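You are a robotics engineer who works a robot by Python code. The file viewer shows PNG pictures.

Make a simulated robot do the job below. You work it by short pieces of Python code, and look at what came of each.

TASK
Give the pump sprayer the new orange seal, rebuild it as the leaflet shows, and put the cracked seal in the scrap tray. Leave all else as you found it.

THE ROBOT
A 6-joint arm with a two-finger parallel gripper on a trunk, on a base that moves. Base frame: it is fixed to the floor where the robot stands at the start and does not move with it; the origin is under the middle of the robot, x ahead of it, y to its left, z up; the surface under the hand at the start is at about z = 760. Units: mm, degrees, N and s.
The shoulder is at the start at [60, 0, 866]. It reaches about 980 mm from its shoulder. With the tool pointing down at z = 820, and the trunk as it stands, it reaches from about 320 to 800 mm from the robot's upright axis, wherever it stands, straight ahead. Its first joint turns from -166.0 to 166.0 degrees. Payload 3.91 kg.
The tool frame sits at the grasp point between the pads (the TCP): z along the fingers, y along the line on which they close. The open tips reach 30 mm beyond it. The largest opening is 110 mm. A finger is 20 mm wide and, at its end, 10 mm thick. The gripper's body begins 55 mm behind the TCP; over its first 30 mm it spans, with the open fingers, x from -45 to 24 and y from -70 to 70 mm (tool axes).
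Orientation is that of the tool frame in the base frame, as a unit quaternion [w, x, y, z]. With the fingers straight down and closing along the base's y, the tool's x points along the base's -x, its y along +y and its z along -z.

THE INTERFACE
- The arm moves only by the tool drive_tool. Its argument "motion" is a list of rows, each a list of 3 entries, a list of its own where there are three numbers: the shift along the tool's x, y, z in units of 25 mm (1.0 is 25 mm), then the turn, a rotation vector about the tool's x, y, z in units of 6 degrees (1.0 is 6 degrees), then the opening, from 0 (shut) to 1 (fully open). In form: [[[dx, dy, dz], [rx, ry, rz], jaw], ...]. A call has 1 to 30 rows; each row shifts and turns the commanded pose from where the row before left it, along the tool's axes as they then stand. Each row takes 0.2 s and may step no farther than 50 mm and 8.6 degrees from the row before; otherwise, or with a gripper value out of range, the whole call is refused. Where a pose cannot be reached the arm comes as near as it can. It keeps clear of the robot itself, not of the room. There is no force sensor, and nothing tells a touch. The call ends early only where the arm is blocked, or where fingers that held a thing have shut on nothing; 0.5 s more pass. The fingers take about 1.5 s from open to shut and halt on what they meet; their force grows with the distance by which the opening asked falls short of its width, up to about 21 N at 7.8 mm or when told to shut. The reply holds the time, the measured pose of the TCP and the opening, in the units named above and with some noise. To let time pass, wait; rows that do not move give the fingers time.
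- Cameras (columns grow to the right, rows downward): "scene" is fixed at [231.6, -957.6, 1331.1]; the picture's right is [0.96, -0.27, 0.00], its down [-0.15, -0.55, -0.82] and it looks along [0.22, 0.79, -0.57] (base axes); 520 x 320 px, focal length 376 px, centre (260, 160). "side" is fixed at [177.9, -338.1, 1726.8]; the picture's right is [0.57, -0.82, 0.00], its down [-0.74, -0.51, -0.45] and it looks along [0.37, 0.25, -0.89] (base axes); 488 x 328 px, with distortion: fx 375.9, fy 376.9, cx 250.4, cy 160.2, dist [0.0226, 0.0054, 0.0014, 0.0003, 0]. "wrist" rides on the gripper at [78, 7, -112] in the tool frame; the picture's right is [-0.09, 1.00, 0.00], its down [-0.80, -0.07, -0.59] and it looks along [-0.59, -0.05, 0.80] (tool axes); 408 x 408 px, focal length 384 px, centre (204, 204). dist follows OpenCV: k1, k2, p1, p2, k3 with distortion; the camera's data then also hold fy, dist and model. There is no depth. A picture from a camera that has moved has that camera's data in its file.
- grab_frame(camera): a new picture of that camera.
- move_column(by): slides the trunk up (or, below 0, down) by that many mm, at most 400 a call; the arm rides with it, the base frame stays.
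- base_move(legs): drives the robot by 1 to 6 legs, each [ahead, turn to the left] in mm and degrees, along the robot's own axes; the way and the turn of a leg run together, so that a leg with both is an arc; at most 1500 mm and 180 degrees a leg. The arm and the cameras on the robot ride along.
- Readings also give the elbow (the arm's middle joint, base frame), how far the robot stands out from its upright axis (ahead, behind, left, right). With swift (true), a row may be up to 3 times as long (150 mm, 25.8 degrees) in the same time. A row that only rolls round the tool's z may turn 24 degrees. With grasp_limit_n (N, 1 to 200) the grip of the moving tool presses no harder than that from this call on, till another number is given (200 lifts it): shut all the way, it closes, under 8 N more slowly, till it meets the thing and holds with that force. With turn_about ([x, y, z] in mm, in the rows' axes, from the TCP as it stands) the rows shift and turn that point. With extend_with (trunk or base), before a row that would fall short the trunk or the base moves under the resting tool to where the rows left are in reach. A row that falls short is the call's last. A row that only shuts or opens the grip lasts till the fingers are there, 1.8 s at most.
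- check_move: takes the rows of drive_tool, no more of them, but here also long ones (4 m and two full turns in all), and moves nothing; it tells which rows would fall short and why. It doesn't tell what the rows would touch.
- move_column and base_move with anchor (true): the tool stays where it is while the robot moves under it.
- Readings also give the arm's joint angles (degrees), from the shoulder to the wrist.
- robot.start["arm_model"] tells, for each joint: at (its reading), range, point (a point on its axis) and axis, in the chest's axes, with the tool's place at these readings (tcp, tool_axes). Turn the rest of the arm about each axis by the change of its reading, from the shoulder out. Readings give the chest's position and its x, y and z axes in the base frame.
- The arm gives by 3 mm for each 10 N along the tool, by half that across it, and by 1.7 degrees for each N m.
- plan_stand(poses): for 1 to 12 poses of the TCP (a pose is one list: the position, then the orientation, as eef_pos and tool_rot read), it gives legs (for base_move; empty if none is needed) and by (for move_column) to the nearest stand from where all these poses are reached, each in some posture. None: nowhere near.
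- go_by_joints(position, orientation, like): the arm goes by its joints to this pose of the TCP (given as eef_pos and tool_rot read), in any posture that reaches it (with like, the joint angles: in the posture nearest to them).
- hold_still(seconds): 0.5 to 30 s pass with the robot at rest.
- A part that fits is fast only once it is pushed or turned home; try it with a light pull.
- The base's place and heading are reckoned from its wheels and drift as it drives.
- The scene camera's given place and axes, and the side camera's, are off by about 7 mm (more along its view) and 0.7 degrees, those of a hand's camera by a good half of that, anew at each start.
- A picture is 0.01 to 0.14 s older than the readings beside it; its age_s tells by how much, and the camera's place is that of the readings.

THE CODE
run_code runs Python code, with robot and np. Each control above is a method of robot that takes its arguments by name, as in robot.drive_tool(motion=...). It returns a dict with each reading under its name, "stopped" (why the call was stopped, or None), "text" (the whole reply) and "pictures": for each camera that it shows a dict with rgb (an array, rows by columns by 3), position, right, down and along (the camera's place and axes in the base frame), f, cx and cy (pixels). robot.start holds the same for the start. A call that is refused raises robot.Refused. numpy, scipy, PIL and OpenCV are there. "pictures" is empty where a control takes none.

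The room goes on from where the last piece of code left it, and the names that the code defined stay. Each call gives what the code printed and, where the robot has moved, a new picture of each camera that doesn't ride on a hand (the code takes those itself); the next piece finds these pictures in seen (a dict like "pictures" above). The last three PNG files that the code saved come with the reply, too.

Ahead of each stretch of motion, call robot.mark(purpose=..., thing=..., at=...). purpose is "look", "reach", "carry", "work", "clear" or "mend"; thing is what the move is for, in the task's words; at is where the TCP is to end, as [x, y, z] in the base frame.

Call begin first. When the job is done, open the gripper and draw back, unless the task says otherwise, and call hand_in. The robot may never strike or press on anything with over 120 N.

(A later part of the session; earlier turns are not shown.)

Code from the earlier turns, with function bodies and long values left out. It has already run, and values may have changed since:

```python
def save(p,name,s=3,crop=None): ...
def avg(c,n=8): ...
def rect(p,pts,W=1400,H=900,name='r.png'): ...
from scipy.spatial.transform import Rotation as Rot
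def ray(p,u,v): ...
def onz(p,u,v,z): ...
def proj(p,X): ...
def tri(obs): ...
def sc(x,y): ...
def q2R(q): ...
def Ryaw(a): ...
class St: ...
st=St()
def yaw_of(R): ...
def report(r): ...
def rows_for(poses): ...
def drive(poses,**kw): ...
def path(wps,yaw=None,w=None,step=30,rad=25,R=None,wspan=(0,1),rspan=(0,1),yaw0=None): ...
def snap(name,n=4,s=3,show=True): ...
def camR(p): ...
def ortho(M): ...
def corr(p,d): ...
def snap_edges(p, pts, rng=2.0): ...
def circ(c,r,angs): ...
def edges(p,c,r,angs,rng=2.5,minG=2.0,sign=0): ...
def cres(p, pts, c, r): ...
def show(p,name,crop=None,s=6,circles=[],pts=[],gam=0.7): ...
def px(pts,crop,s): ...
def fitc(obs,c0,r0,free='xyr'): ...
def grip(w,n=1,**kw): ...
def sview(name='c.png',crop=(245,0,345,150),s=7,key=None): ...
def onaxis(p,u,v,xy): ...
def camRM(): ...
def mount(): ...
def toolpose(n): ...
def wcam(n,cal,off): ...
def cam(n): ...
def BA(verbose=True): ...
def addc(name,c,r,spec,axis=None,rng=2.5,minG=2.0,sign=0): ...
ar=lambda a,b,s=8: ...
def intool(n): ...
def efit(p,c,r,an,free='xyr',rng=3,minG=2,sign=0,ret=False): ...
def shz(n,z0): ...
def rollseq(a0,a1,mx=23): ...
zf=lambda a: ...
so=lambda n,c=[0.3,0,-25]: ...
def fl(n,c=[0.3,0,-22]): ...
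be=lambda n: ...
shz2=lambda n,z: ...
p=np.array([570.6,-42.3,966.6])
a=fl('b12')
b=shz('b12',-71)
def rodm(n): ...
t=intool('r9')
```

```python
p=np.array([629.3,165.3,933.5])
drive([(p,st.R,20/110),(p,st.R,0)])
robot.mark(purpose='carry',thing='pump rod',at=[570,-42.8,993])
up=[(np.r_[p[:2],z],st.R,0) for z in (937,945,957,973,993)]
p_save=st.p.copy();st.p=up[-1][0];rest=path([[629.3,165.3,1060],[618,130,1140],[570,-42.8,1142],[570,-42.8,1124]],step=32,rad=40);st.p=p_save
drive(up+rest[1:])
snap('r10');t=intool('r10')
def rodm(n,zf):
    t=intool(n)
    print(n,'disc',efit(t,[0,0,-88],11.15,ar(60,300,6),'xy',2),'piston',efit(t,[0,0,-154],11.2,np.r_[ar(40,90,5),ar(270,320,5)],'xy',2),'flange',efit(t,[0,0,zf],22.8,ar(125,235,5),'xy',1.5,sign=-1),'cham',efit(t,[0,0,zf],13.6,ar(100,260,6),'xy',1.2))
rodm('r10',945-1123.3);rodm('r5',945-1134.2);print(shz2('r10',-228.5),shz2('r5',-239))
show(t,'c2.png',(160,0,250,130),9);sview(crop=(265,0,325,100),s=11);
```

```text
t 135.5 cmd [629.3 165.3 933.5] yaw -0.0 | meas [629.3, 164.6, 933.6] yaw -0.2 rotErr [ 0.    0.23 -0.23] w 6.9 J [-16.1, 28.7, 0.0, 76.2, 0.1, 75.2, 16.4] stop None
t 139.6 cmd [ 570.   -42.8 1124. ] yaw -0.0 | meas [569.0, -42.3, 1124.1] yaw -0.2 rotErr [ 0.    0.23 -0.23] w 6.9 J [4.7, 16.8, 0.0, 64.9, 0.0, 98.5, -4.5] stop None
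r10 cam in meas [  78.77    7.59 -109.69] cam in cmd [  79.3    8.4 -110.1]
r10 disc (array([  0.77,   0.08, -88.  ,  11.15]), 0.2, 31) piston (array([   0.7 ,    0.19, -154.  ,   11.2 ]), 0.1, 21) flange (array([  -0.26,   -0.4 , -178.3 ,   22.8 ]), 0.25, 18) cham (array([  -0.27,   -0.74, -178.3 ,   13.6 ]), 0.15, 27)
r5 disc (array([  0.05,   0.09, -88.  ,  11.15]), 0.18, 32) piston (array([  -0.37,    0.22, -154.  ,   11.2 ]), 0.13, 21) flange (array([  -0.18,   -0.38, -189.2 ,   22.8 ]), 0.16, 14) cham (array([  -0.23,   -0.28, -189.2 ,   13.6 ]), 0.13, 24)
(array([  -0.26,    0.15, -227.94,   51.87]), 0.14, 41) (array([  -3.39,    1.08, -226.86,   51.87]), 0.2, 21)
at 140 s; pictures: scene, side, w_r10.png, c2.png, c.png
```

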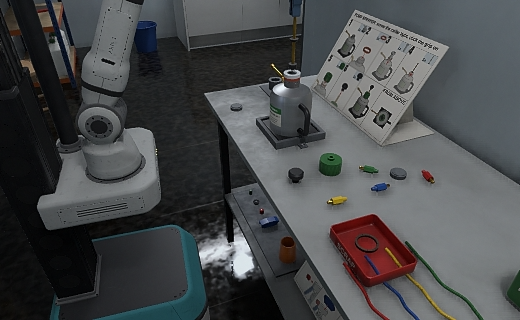

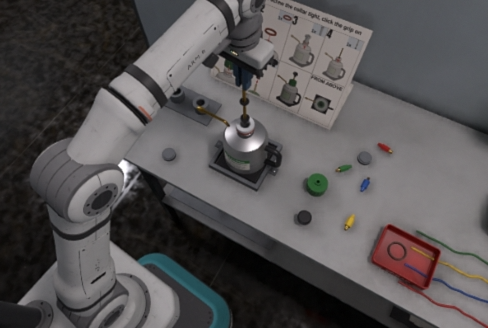

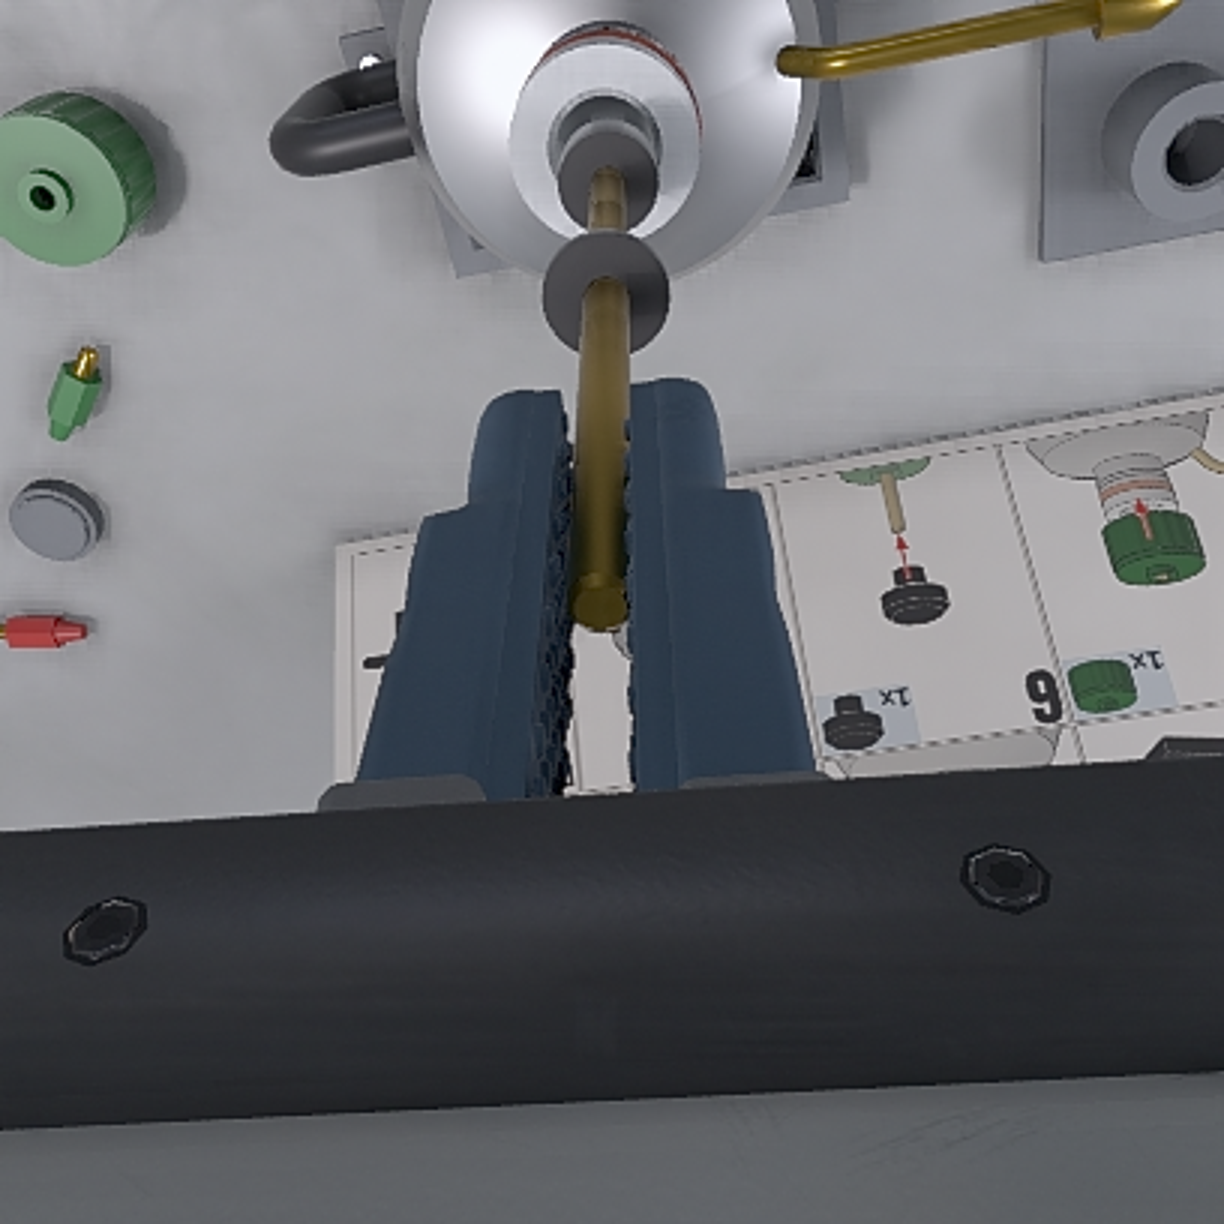

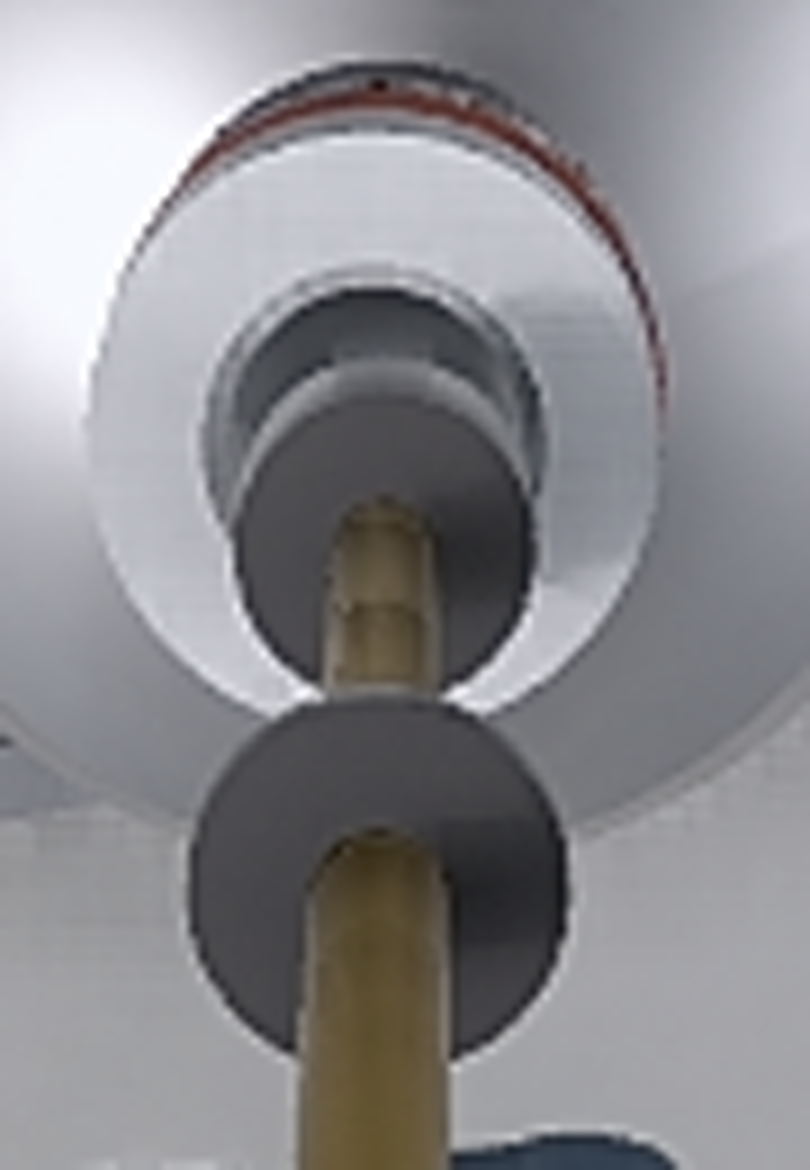

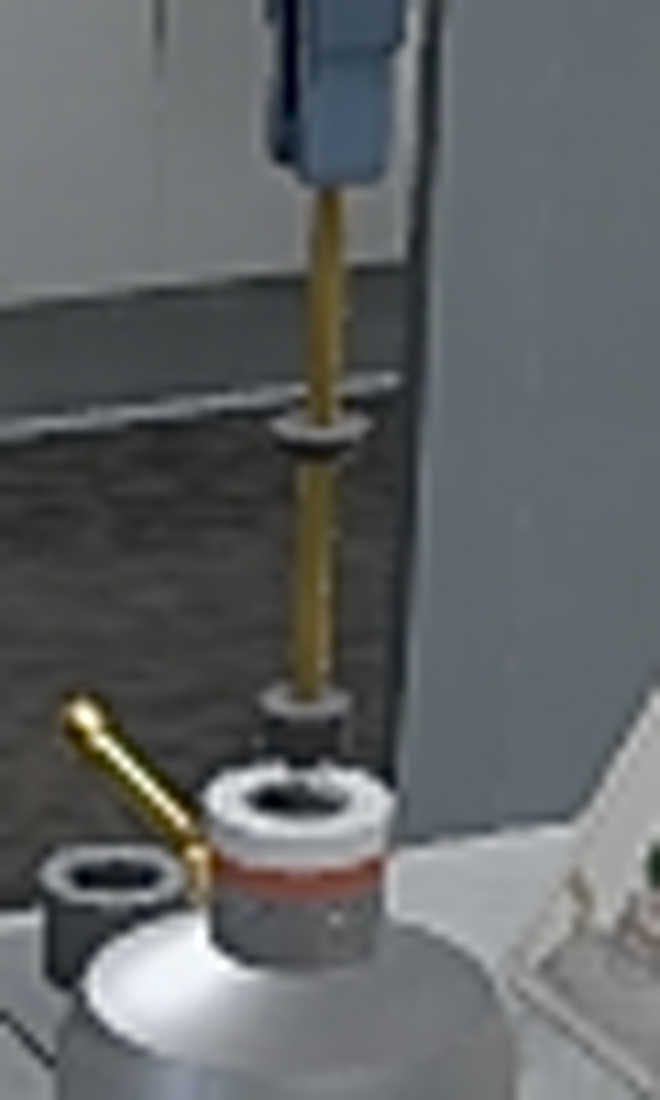

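```python
drive([(np.array(q),st.R,0) for q in [(569.4,-43.3,1121),(569.0,-43.6,1116),(569.0,-43.6,1111),(569.0,-43.6,1106),(569.1,-43.6,1099),(569.1,-43.6,1089),(569.2,-43.6,1076),(569.3,-43.6,1063),(569.4,-43.6,1052),(569.4,-43.6,1046)]])
snap('r11');t=intool('r11');print('disc',efit(t,[0.7,0,-88],11.15,np.r_[ar(40,100,5),ar(260,320,5)],'xy',2),'flange',efit(t,[0,0,-100.5],22.8,ar(30,330,5),'xyz',2),shz2('r11',-150.5))
```

```text
t 141.9 cmd [ 569.4  -43.6 1046. ] yaw -0.0 | meas [570.2, -43.5, 1047.3] yaw -0.2 rotErr [ 0.    0.23 -0.23] w 6.9 J [4.9, 15.1, 0.0, 79.3, 0.0, 85.9, -4.7] stop None
r11 cam in meas [  79.17    6.98 -110.88] cam in cmd [  77.9    7.4 -112.5]
disc (array([  1.26,   0.06, -88.  ,  11.15]), 0.12, 22) flange (array([   0.3 ,    0.28, -102.07,   22.8 ]), 0.12, 54) (array([   0.33,    1.39, -151.75,   51.87]), 0.13, 39)
at 142 s; pictures: scene, side, w_r11.png
```

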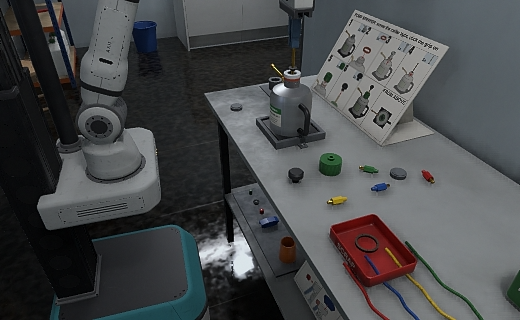

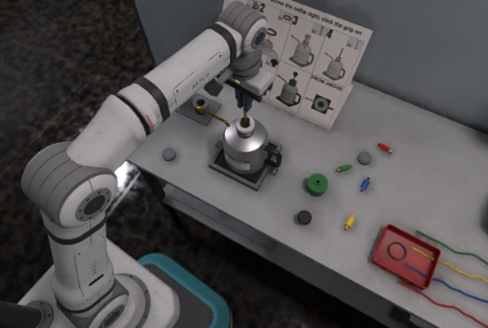

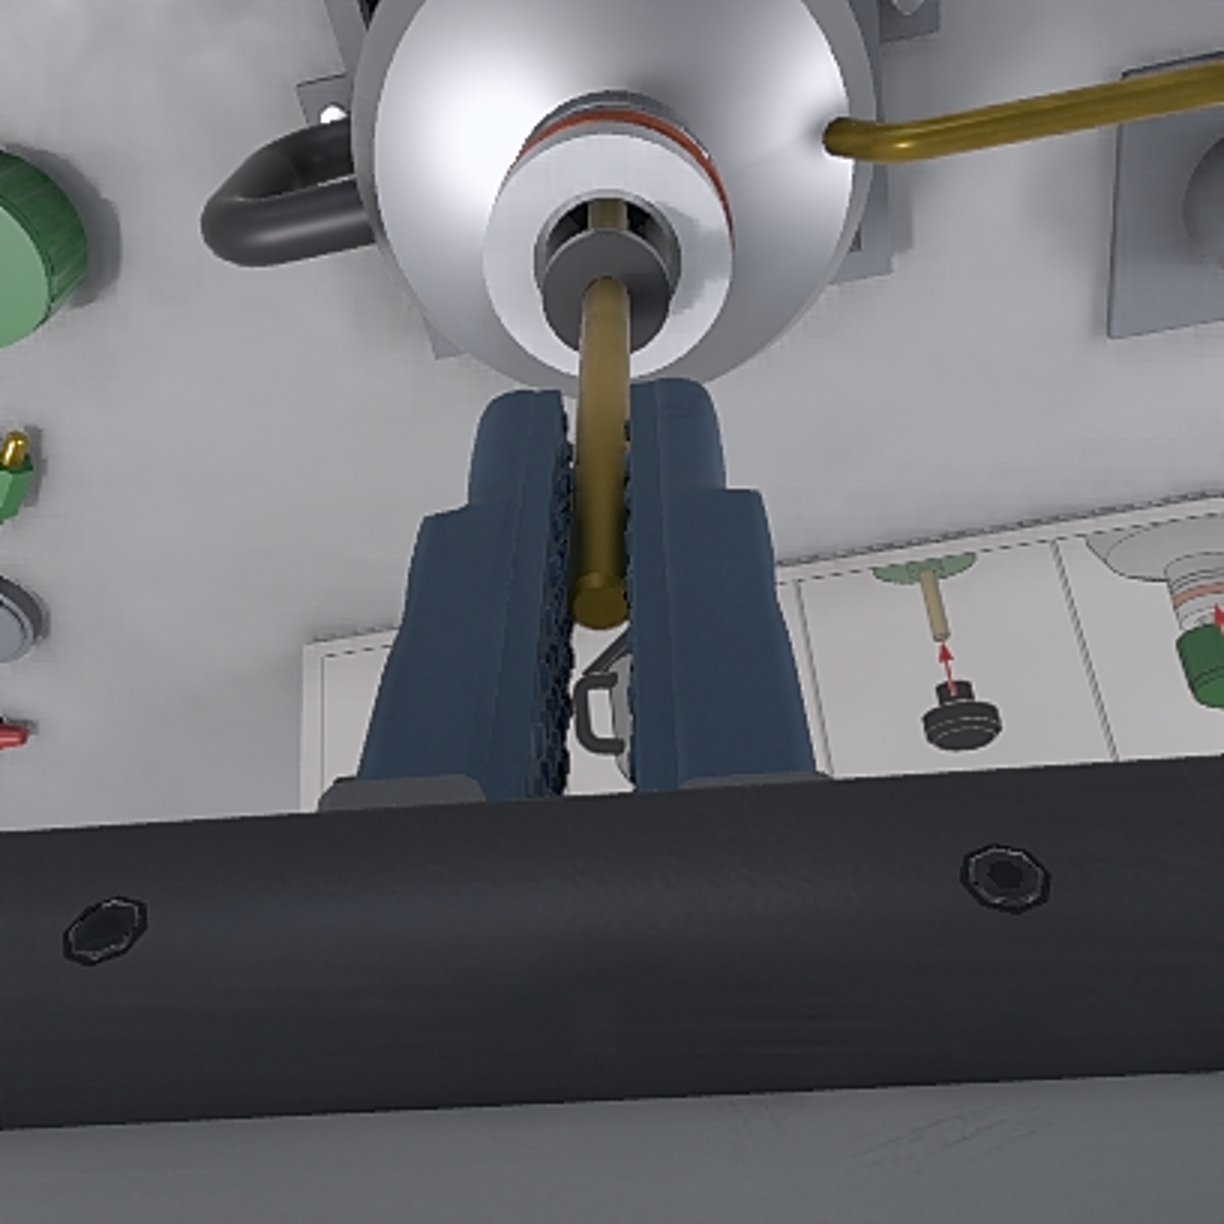

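```python
drive([(np.array(q),st.R,0) for q in [(569.1,-43.5,1042),(568.9,-43.4,1037),(568.9,-43.3,1032),(568.9,-43.2,1026),(568.9,-43.0,1017),(568.9,-42.8,1008),(568.9,-42.6,1000),(568.9,-42.4,995),(568.9,-42.3,992.3)]])
snap('r12',show=False);t=intool('r12');a=efit(t,[0,0,-49.5],22.8,ar(105,255,5),'xyz',2);b=shz('r12',-99);print(a,b,'before',shz('r3',-99))
if abs(b[0][2]+99)<2:
    robot.mark(purpose='clear',thing='pump rod',at=[569,-42.3,1045])
    drive([(st.p,st.R,w/110) for w in (14,22,34)])
snap('r13');t=intool('r13');a=efit(t,[0,0,-48.5],22.8,np.r_[ar(105,255,5),ar(20,40,5),ar(320,340,5)],'xyz',2);b=shz('r13',-98);print(a,b,a[0][:3]-b[0][:3])
```

```text
t 143.9 cmd [568.9 -42.3 992.3] yaw -0.0 | meas [568.0, -42.9, 993.9] yaw -0.2 rotErr [ 0.    0.23 -0.23] w 6.9 J [4.7, 15.2, 0.0, 87.2, 0.0, 77.7, -4.5] stop None
r12 cam in meas [  79.17    7.98 -110.38] cam in cmd [  79.6    7.7 -112.3]
(array([ -0.67,   0.16, -45.04,  22.8 ]), 0.14, 15) (array([  1.65,  -0.26, -99.21,  51.87]), 0.14, 38) before (array([ -0.27,   0.37, -99.02,  51.87]), 0.14, 36)
t 145.5 cmd [568.9 -42.3 992.3] yaw -0.0 | meas [569.7, -42.3, 991.8] yaw -0.2 rotErr [ 0.    0.23 -0.23] w 34.3 J [4.7, 15.3, 0.0, 87.4, 0.0, 77.5, -4.5] stop None
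r13 cam in meas [  79.28    7.98 -111.58] cam in cmd [  78.     8.3 -111.4]
(array([  0.54,  -0.63, -47.99,  22.8 ]), 0.14, 34) (array([  1.14,  -0.36, -97.29,  51.87]), 0.15, 37) [-0.6  -0.27 49.3 ]
at 146 s; pictures: scene, side, w_r13.png
```

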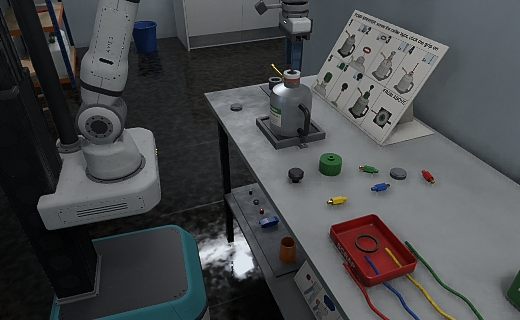

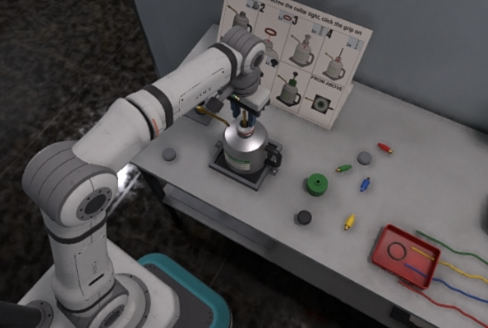

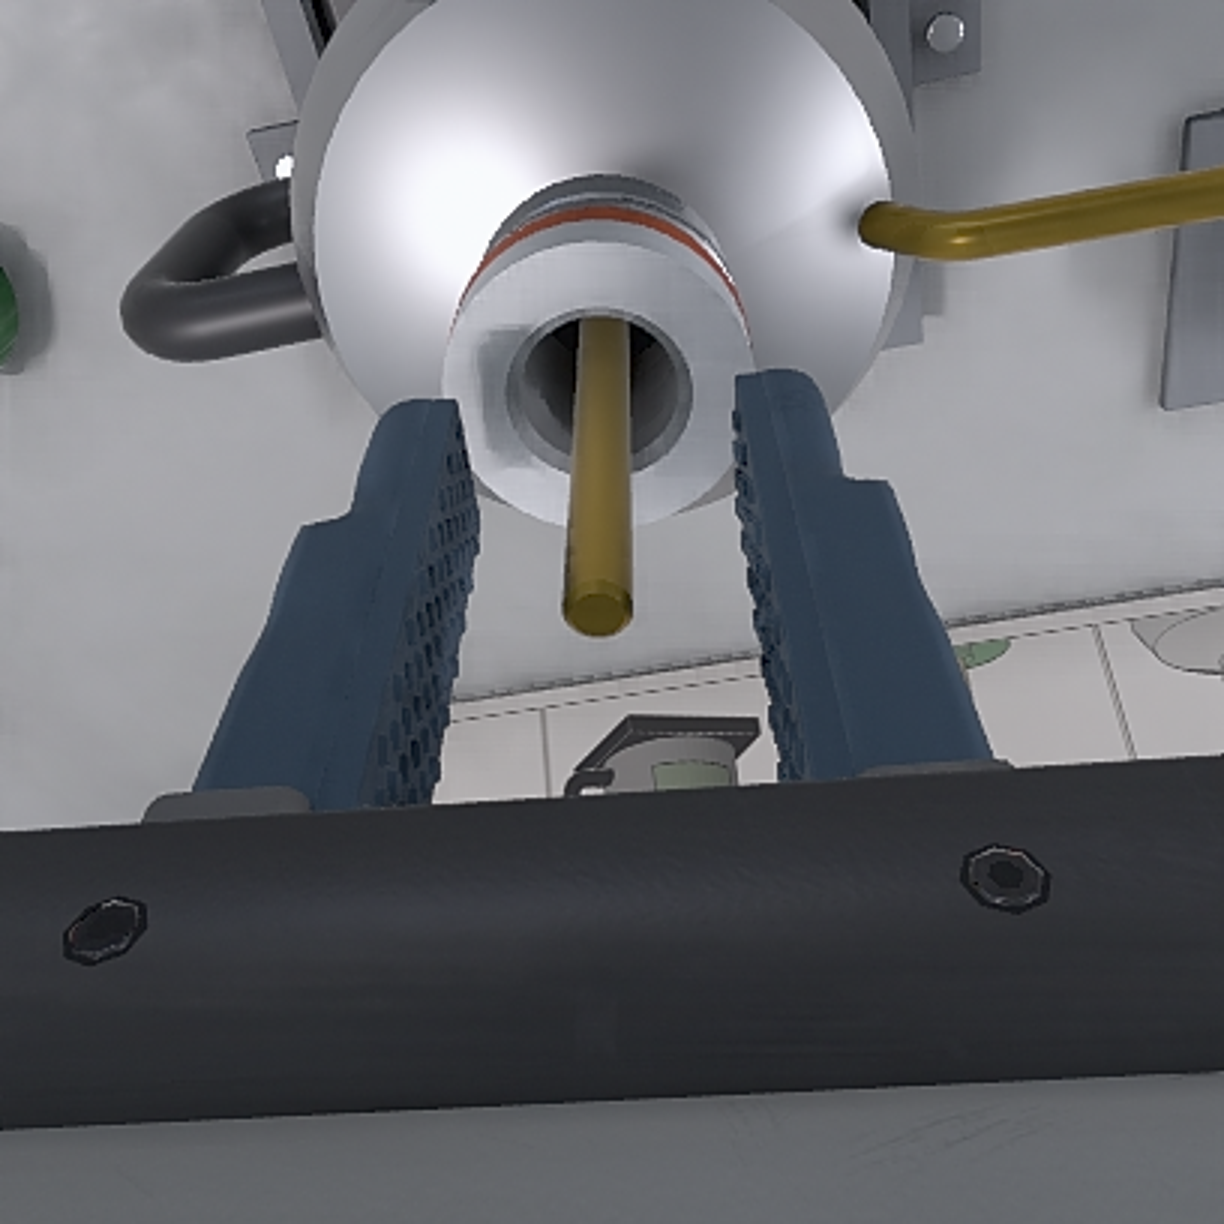

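```python
robot.mark(purpose='reach',thing='collar',at=[604.7,-255.1,797.5])
drive(path([[569,-42.3,1065],[598,-215,1040],[604.7,-255.1,930],[604.7,-255.1,845]],yaw=85,w=72,step=36,rad=30,rspan=(0.12,1),wspan=(0.1,0.6)))
snap('c20');
ct=lambda n,z:efit(intool(n),[0,0,z],27.34,np.r_[ar(-65,65,4)],'xyz',5)
print(ct('c20',-51))
```

```text
t 149.1 cmd [ 604.7 -255.1  845. ] yaw 85.0 | meas [605.8, -255.4, 844.6] yaw 84.9 rotErr [ 0.15 -0.17 -0.11] w 72.2 J [25.1, 33.5, 0.0, 82.7, 0.2, 63.7, -110.3] stop None
c20 cam in meas [  76.84    8.27 -110.75] cam in cmd [  77.36    7.59 -110.1 ]
(array([ -1.37,   0.69, -49.6 ,  27.34]), 0.15, 30)
at 149 s; pictures: scene, side, w_c20.png
```

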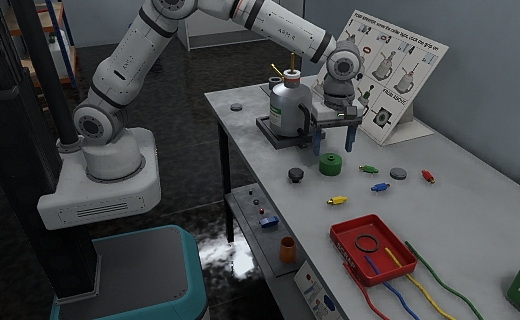

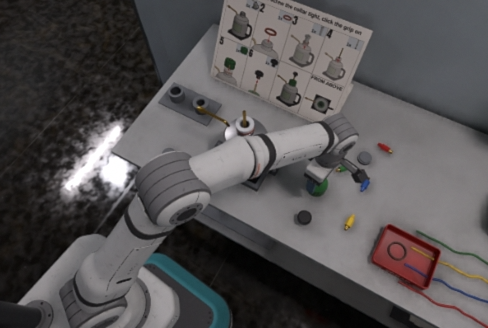

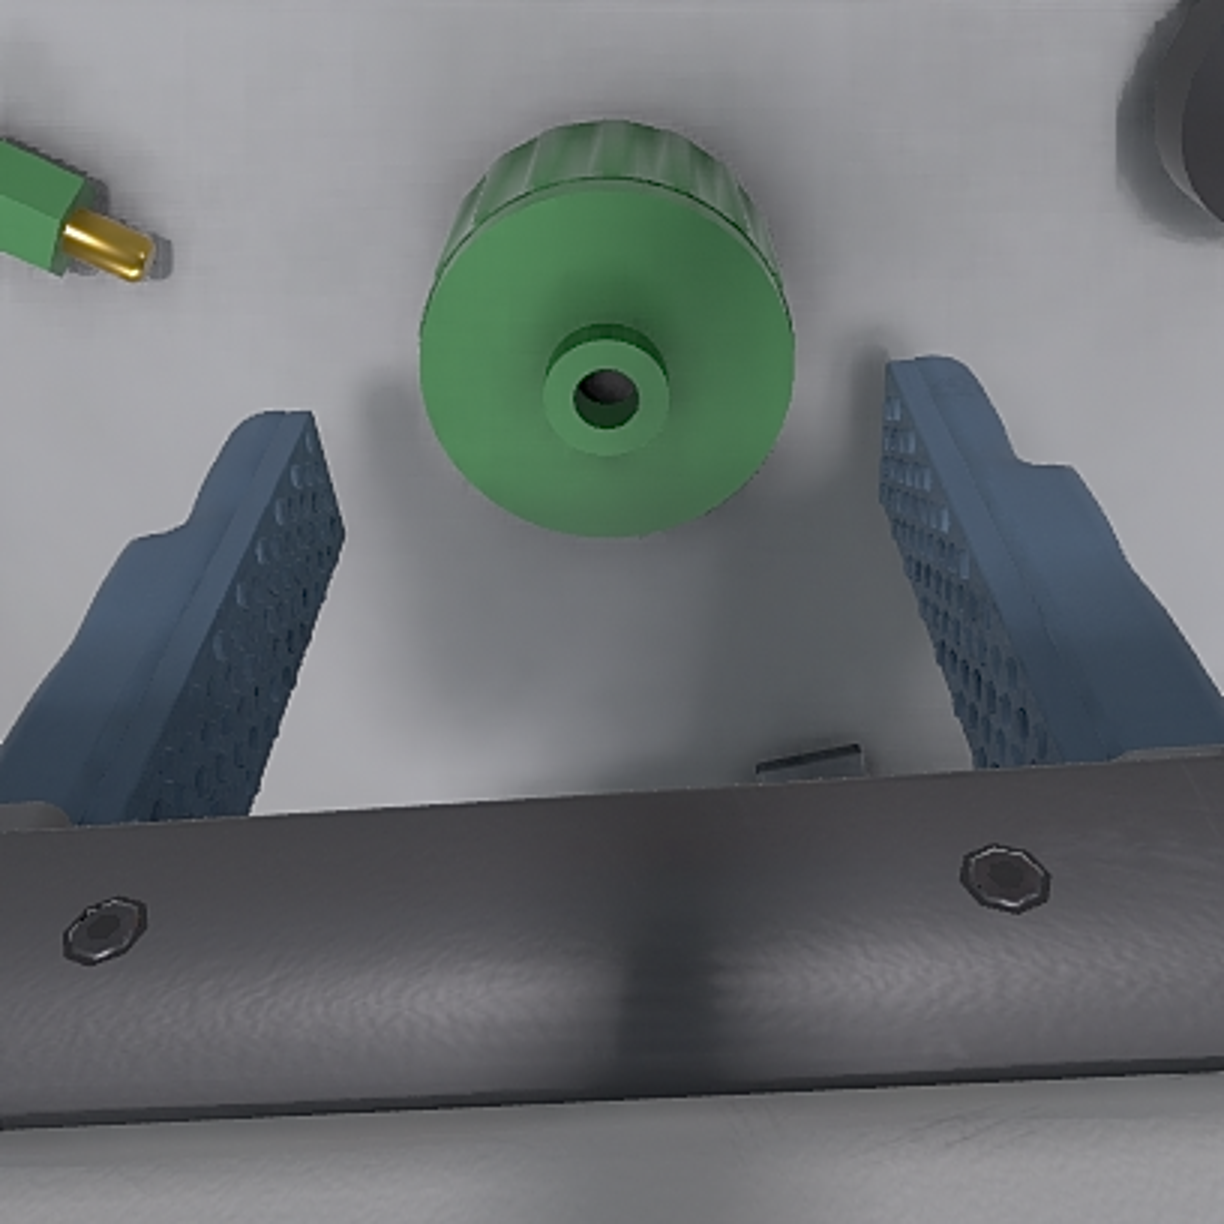

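```python
def toworld(v): return Rot.from_euler('z',yaw_of(st.R),degrees=True).apply([v[0],v[1],0])
ct=lambda n,z=-3.7:efit(intool(n),[0,0,z],27.34,np.r_[ar(-60,60,5),ar(120,240,5)],'xyz',3)
drive(path([[604.2,-255.6,797.8]],w=66,step=14))
snap('c21',show=False);v=ct('c21');print(v)
p=st.p+np.clip(toworld(v[0]),-2,2)
drive([(p,st.R,61/110),(p,st.R,0)])
snap('c22',show=False);print(ct('c22'))
robot.mark(purpose='carry',thing='collar',at=[569.6,-42.6,961])
drive(path([[*p[:2],940],[588,-160,1062],[569.5,-42.6,1064],[569.5,-42.6,1046]],yaw=164,step=34,rad=40))
snap('c23');print(ct('c23'),shz2('c23',-150.5))
t=intool('c23');print('flange',efit(t,[0,0,-101],22.8,ar(100,260,5),'xy',2,sign=-1),'at removal',efit(intool('c17'),[0,0,-107.5],22.8,ar(100,260,5),'xy',2,sign=-1),shz2('c17',-157))
sview(crop=(265,10,325,110),s=11);
```

```text
t 150.6 cmd [ 604.2 -255.6  797.8] yaw 85.0 | meas [603.4, -255.6, 796.5] yaw 84.9 rotErr [ 0.15 -0.17 -0.11] w 66.5 J [25.3, 36.2, 0.0, 85.9, 0.3, 57.8, -110.4] stop None
c21 cam in meas [  79.22    7.95 -110.86] cam in cmd [  79.6    9.2 -109.3]
(array([ 0.55, -0.85, -3.16, 27.34]), 0.22, 43)
t 151.6 cmd [ 605.1  -255.13  797.8 ] yaw 85.0 | meas [606.1, -255.5, 797.6] yaw 84.9 rotErr [ 0.15 -0.17 -0.11] w 54.9 J [25.2, 36.3, 0.0, 85.6, 0.3, 58.0, -110.3] stop None
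c22 cam in meas [  78.84    9.29 -110.46] cam in cmd [  79.43    8.71 -110.  ]
(array([ 0.83, -0.05, -3.91, 27.34]), 0.15, 37)
t 155.3 cmd [ 569.5  -42.6 1046. ] yaw 164.0 | meas [569.8, -41.9, 1047.3] yaw 163.8 rotErr [-0.1   0.13 -0.21] w 54.9 J [4.7, 14.9, 0.0, 79.6, -0.2, 85.5, -168.4] stop None
c23 cam in meas [  76.68    8.52 -111.11] cam in cmd [  76.93    7.8  -112.3 ]
(array([ 0.88, -0.13, -4.03, 27.34]), 0.11, 36) (array([  -0.9 ,   -0.49, -150.01,   51.87]), 0.35, 29)
flange (array([  -0.36,   -0.16, -101.  ,   22.8 ]), 0.18, 24) at removal (array([  -0.28,    0.08, -107.5 ,   22.8 ]), 0.19, 25) (array([  -0.81,    0.2 , -157.06,   51.87]), 0.16, 33)
at 155 s; pictures: scene, side, w_c23.png, c.png
```

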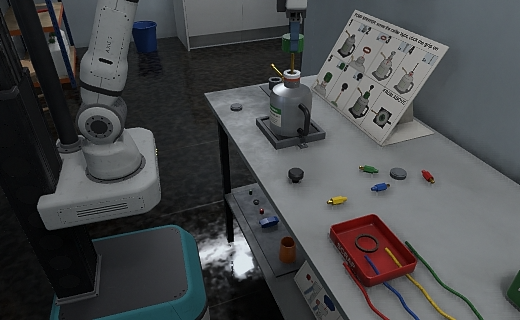

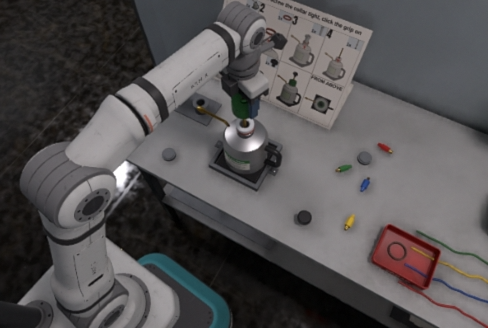

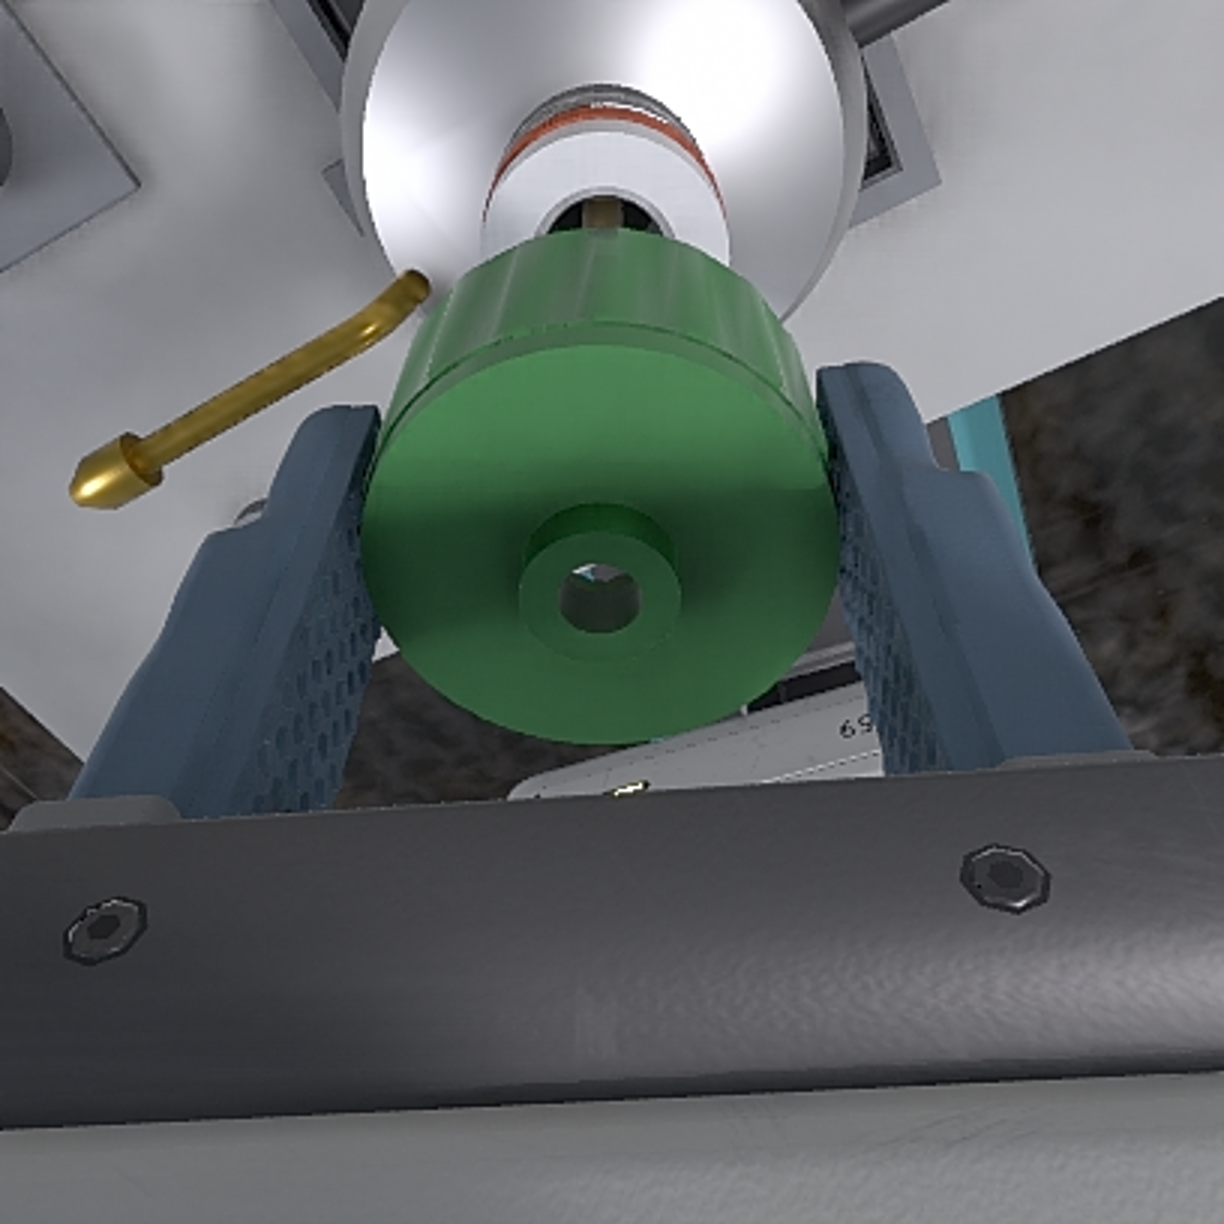

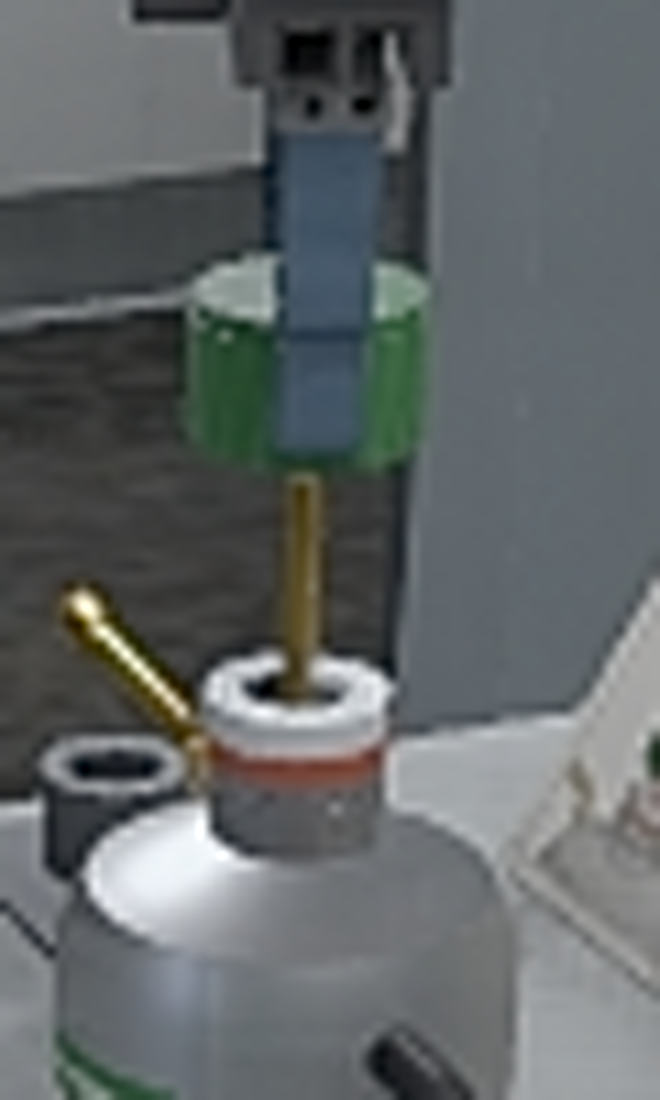

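```python
t=intool('r13');print('rod top in r13',onz(t,598/3,614/3,-97.29+103.3))
q=st.p[:2]+toworld([-0.95,-0.1])[:2]
drive([(np.r_[q,z],st.R,0) for z in (1042,1034,1025,1017,1011,1007,1003,999,994,990)])
snap('c24');print(ct('c24'),shz('c24',-95))
```

```text
rod top in r13 [-0.14 -0.12  6.01]
t 157.6 cmd [570.44 -42.77 990.  ] yaw 164.0 | meas [571.0, -43.6, 989.1] yaw 163.7 rotErr [-0.1   0.13 -0.33] w 54.9 J [4.7, 15.5, 0.0, 87.5, -0.2, 77.0, -168.4] stop None
c24 cam in meas [  76.01    7.11 -110.41] cam in cmd [  76.93    7.94 -109.4 ]
(array([ 0.8 , -0.03, -3.87, 27.34]), 0.19, 43) (array([  0.6 ,  -0.65, -94.67,  51.87]), 0.14, 41)
at 158 s; pictures: scene, side, w_c24.png
```

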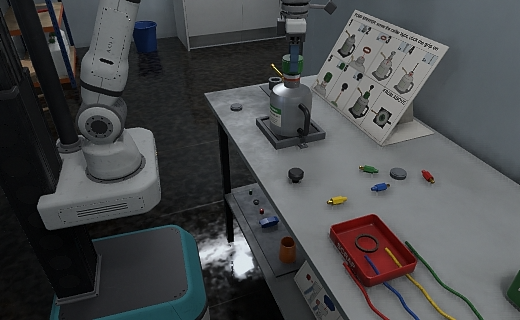

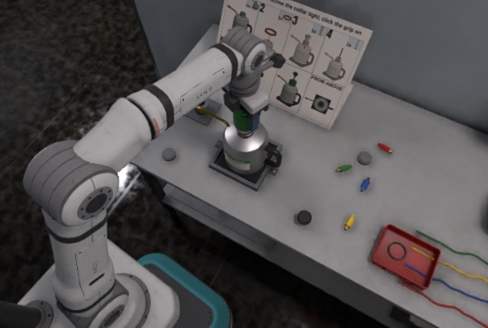

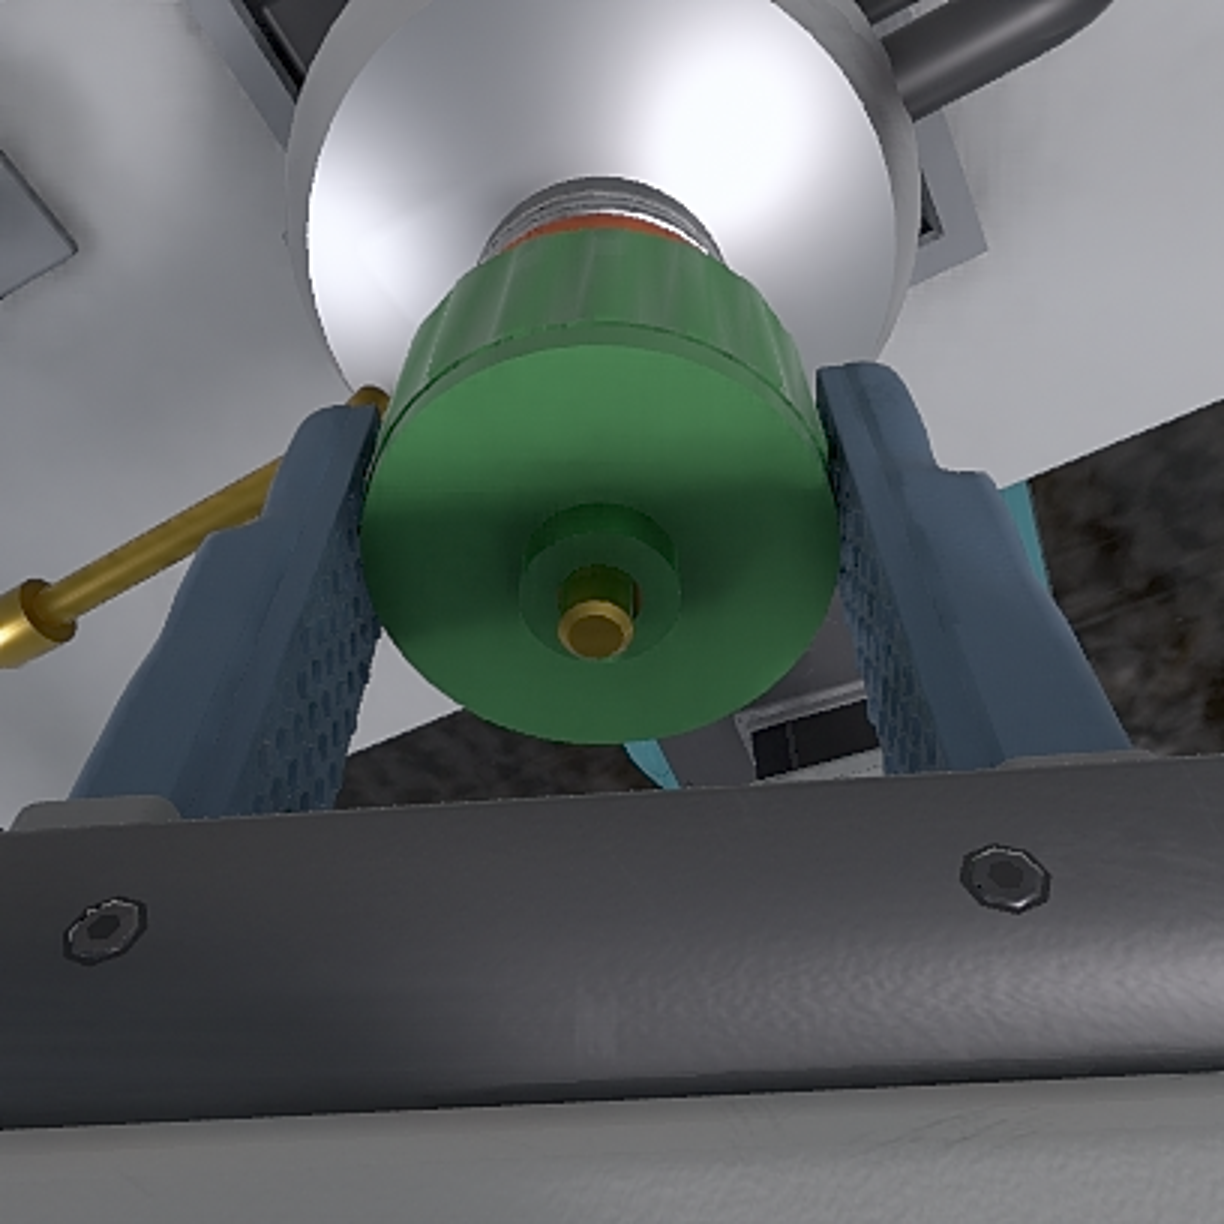

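```python
def gap(n,z):
    a=ct(n);b=shz(n,z);print(n,'collar',a[0][:3],a[1:],'tank',b[0][:3],b[1:],'diff',a[0][:3]-b[0][:3]);return a[0][:3],b[0][:3]
gap('c2',-57.5);gap('c3',-57.5);gap('c5',-61);gap('c15',-65.5)
q=st.p[:2]+toworld([-0.1,-0.55])[:2]
drive(path([[*q,986],[*q,960.3]],step=4.5,rad=2))
snap('c25');gap('c25',-66);sview(crop=(265,30,325,110),s=12);
```

```text
c2 collar [ 0.23 -0.91 -2.8 ] (0.16, 35) tank [  0.1   -0.68 -57.74] (0.16, 38) diff [ 0.13 -0.23 54.93]
c3 collar [-0.46 -0.07 -2.78] (0.17, 35) tank [ -0.63   0.16 -57.46] (0.15, 36) diff [ 0.17 -0.24 54.67]
c5 collar [-0.52  0.02 -2.77] (0.16, 36) tank [ -0.64   0.13 -61.16] (0.15, 40) diff [ 0.11 -0.11 58.4 ]
c15 collar [-0.01 -0.08 -3.7 ] (0.13, 41) tank [ -0.11   0.21 -65.51] (0.15, 36) diff [ 0.1  -0.29 61.81]
t 159.6 cmd [570.69 -42.26 960.3 ] yaw 164.0 | meas [570.9, -42.1, 961.8] yaw 163.7 rotErr [ 0.    0.   -0.33] w 54.9 J [4.8, 16.2, 0.0, 91.0, 0.0, 72.9, -168.5] stop None
c25 cam in meas [  77.36    7.98 -111.4 ] cam in cmd [  77.47    8.2  -112.9 ]
c25 collar [ 0.75 -0.03 -3.91] (0.14, 38) tank [  0.6    0.1  -66.65] (0.14, 41) diff [ 0.15 -0.12 62.74]
at 160 s; pictures: scene, side, w_c25.png, c.png
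```

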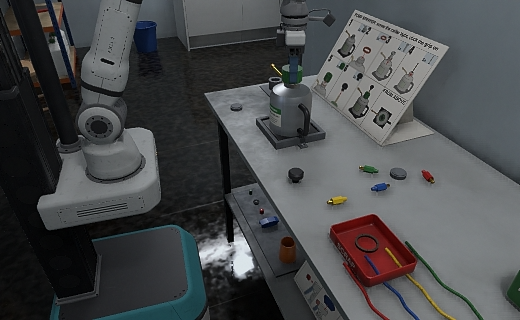

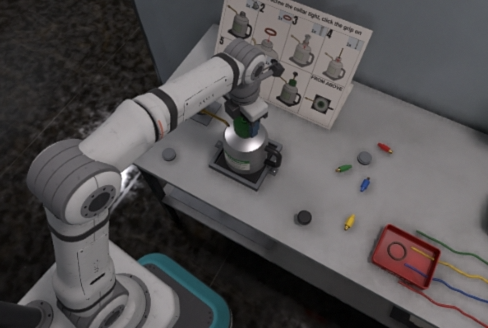

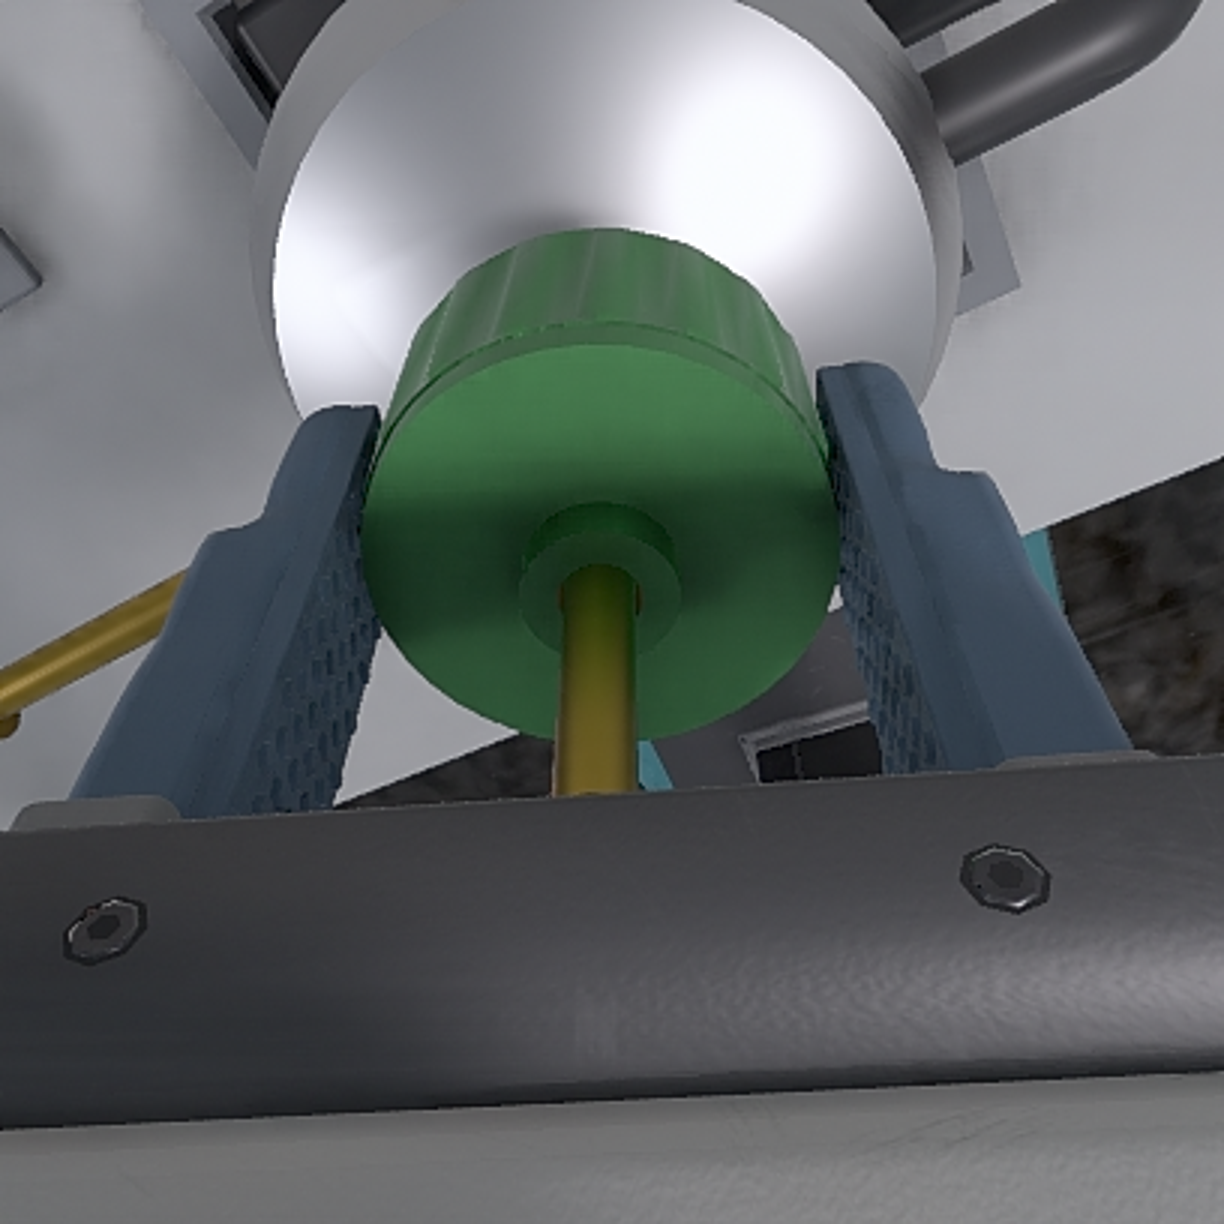

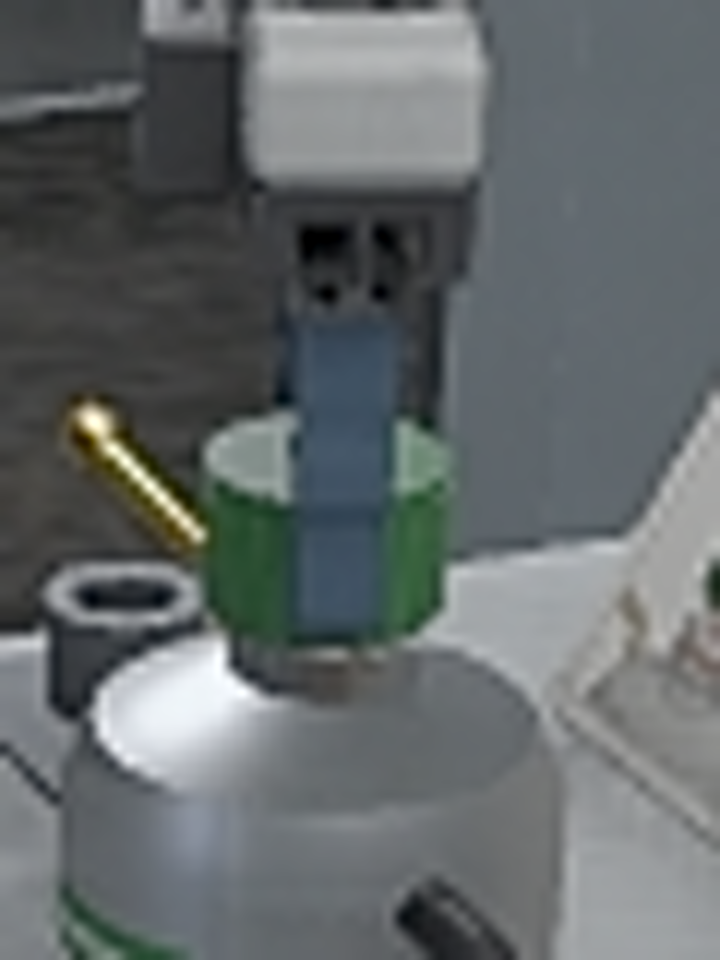

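```python
robot.mark(purpose='work',thing='collar',at=[569.9,-42.3,953.5])
C0=np.array([569.9,-42.3])
def about(a,e): return C0-Rot.from_euler('z',a,degrees=True).apply([e,0,0])[:2]
drive([(np.r_[about(a,0.7),960.4-4*(164-a)/360],Ryaw(a),0) for a in rollseq(164,-174,20)],swift=True)
snap('c26');gap('c26',-63);sview(crop=(265,30,325,110),s=12);
```

```text
t 163.9 cmd [570.6  -42.23 956.64] yaw -174.0 | meas [571.9, -42.5, 957.1] yaw -174.7 rotErr [ 0.    0.   -0.73] w 54.9 J [4.7, 16.2, 0.0, 91.4, 0.0, 72.3, 169.9] stop None
c26 cam in meas [  76.65    5.17 -111.1 ] cam in cmd [  77.85    6.55 -111.56]
c26 collar [ 0.65 -0.04 -3.75] (0.13, 27) tank [  0.6    0.1  -63.01] (0.13, 42) diff [ 0.05 -0.13 59.26]
at 164 s; pictures: scene, side, w_c26.png, c.png
```

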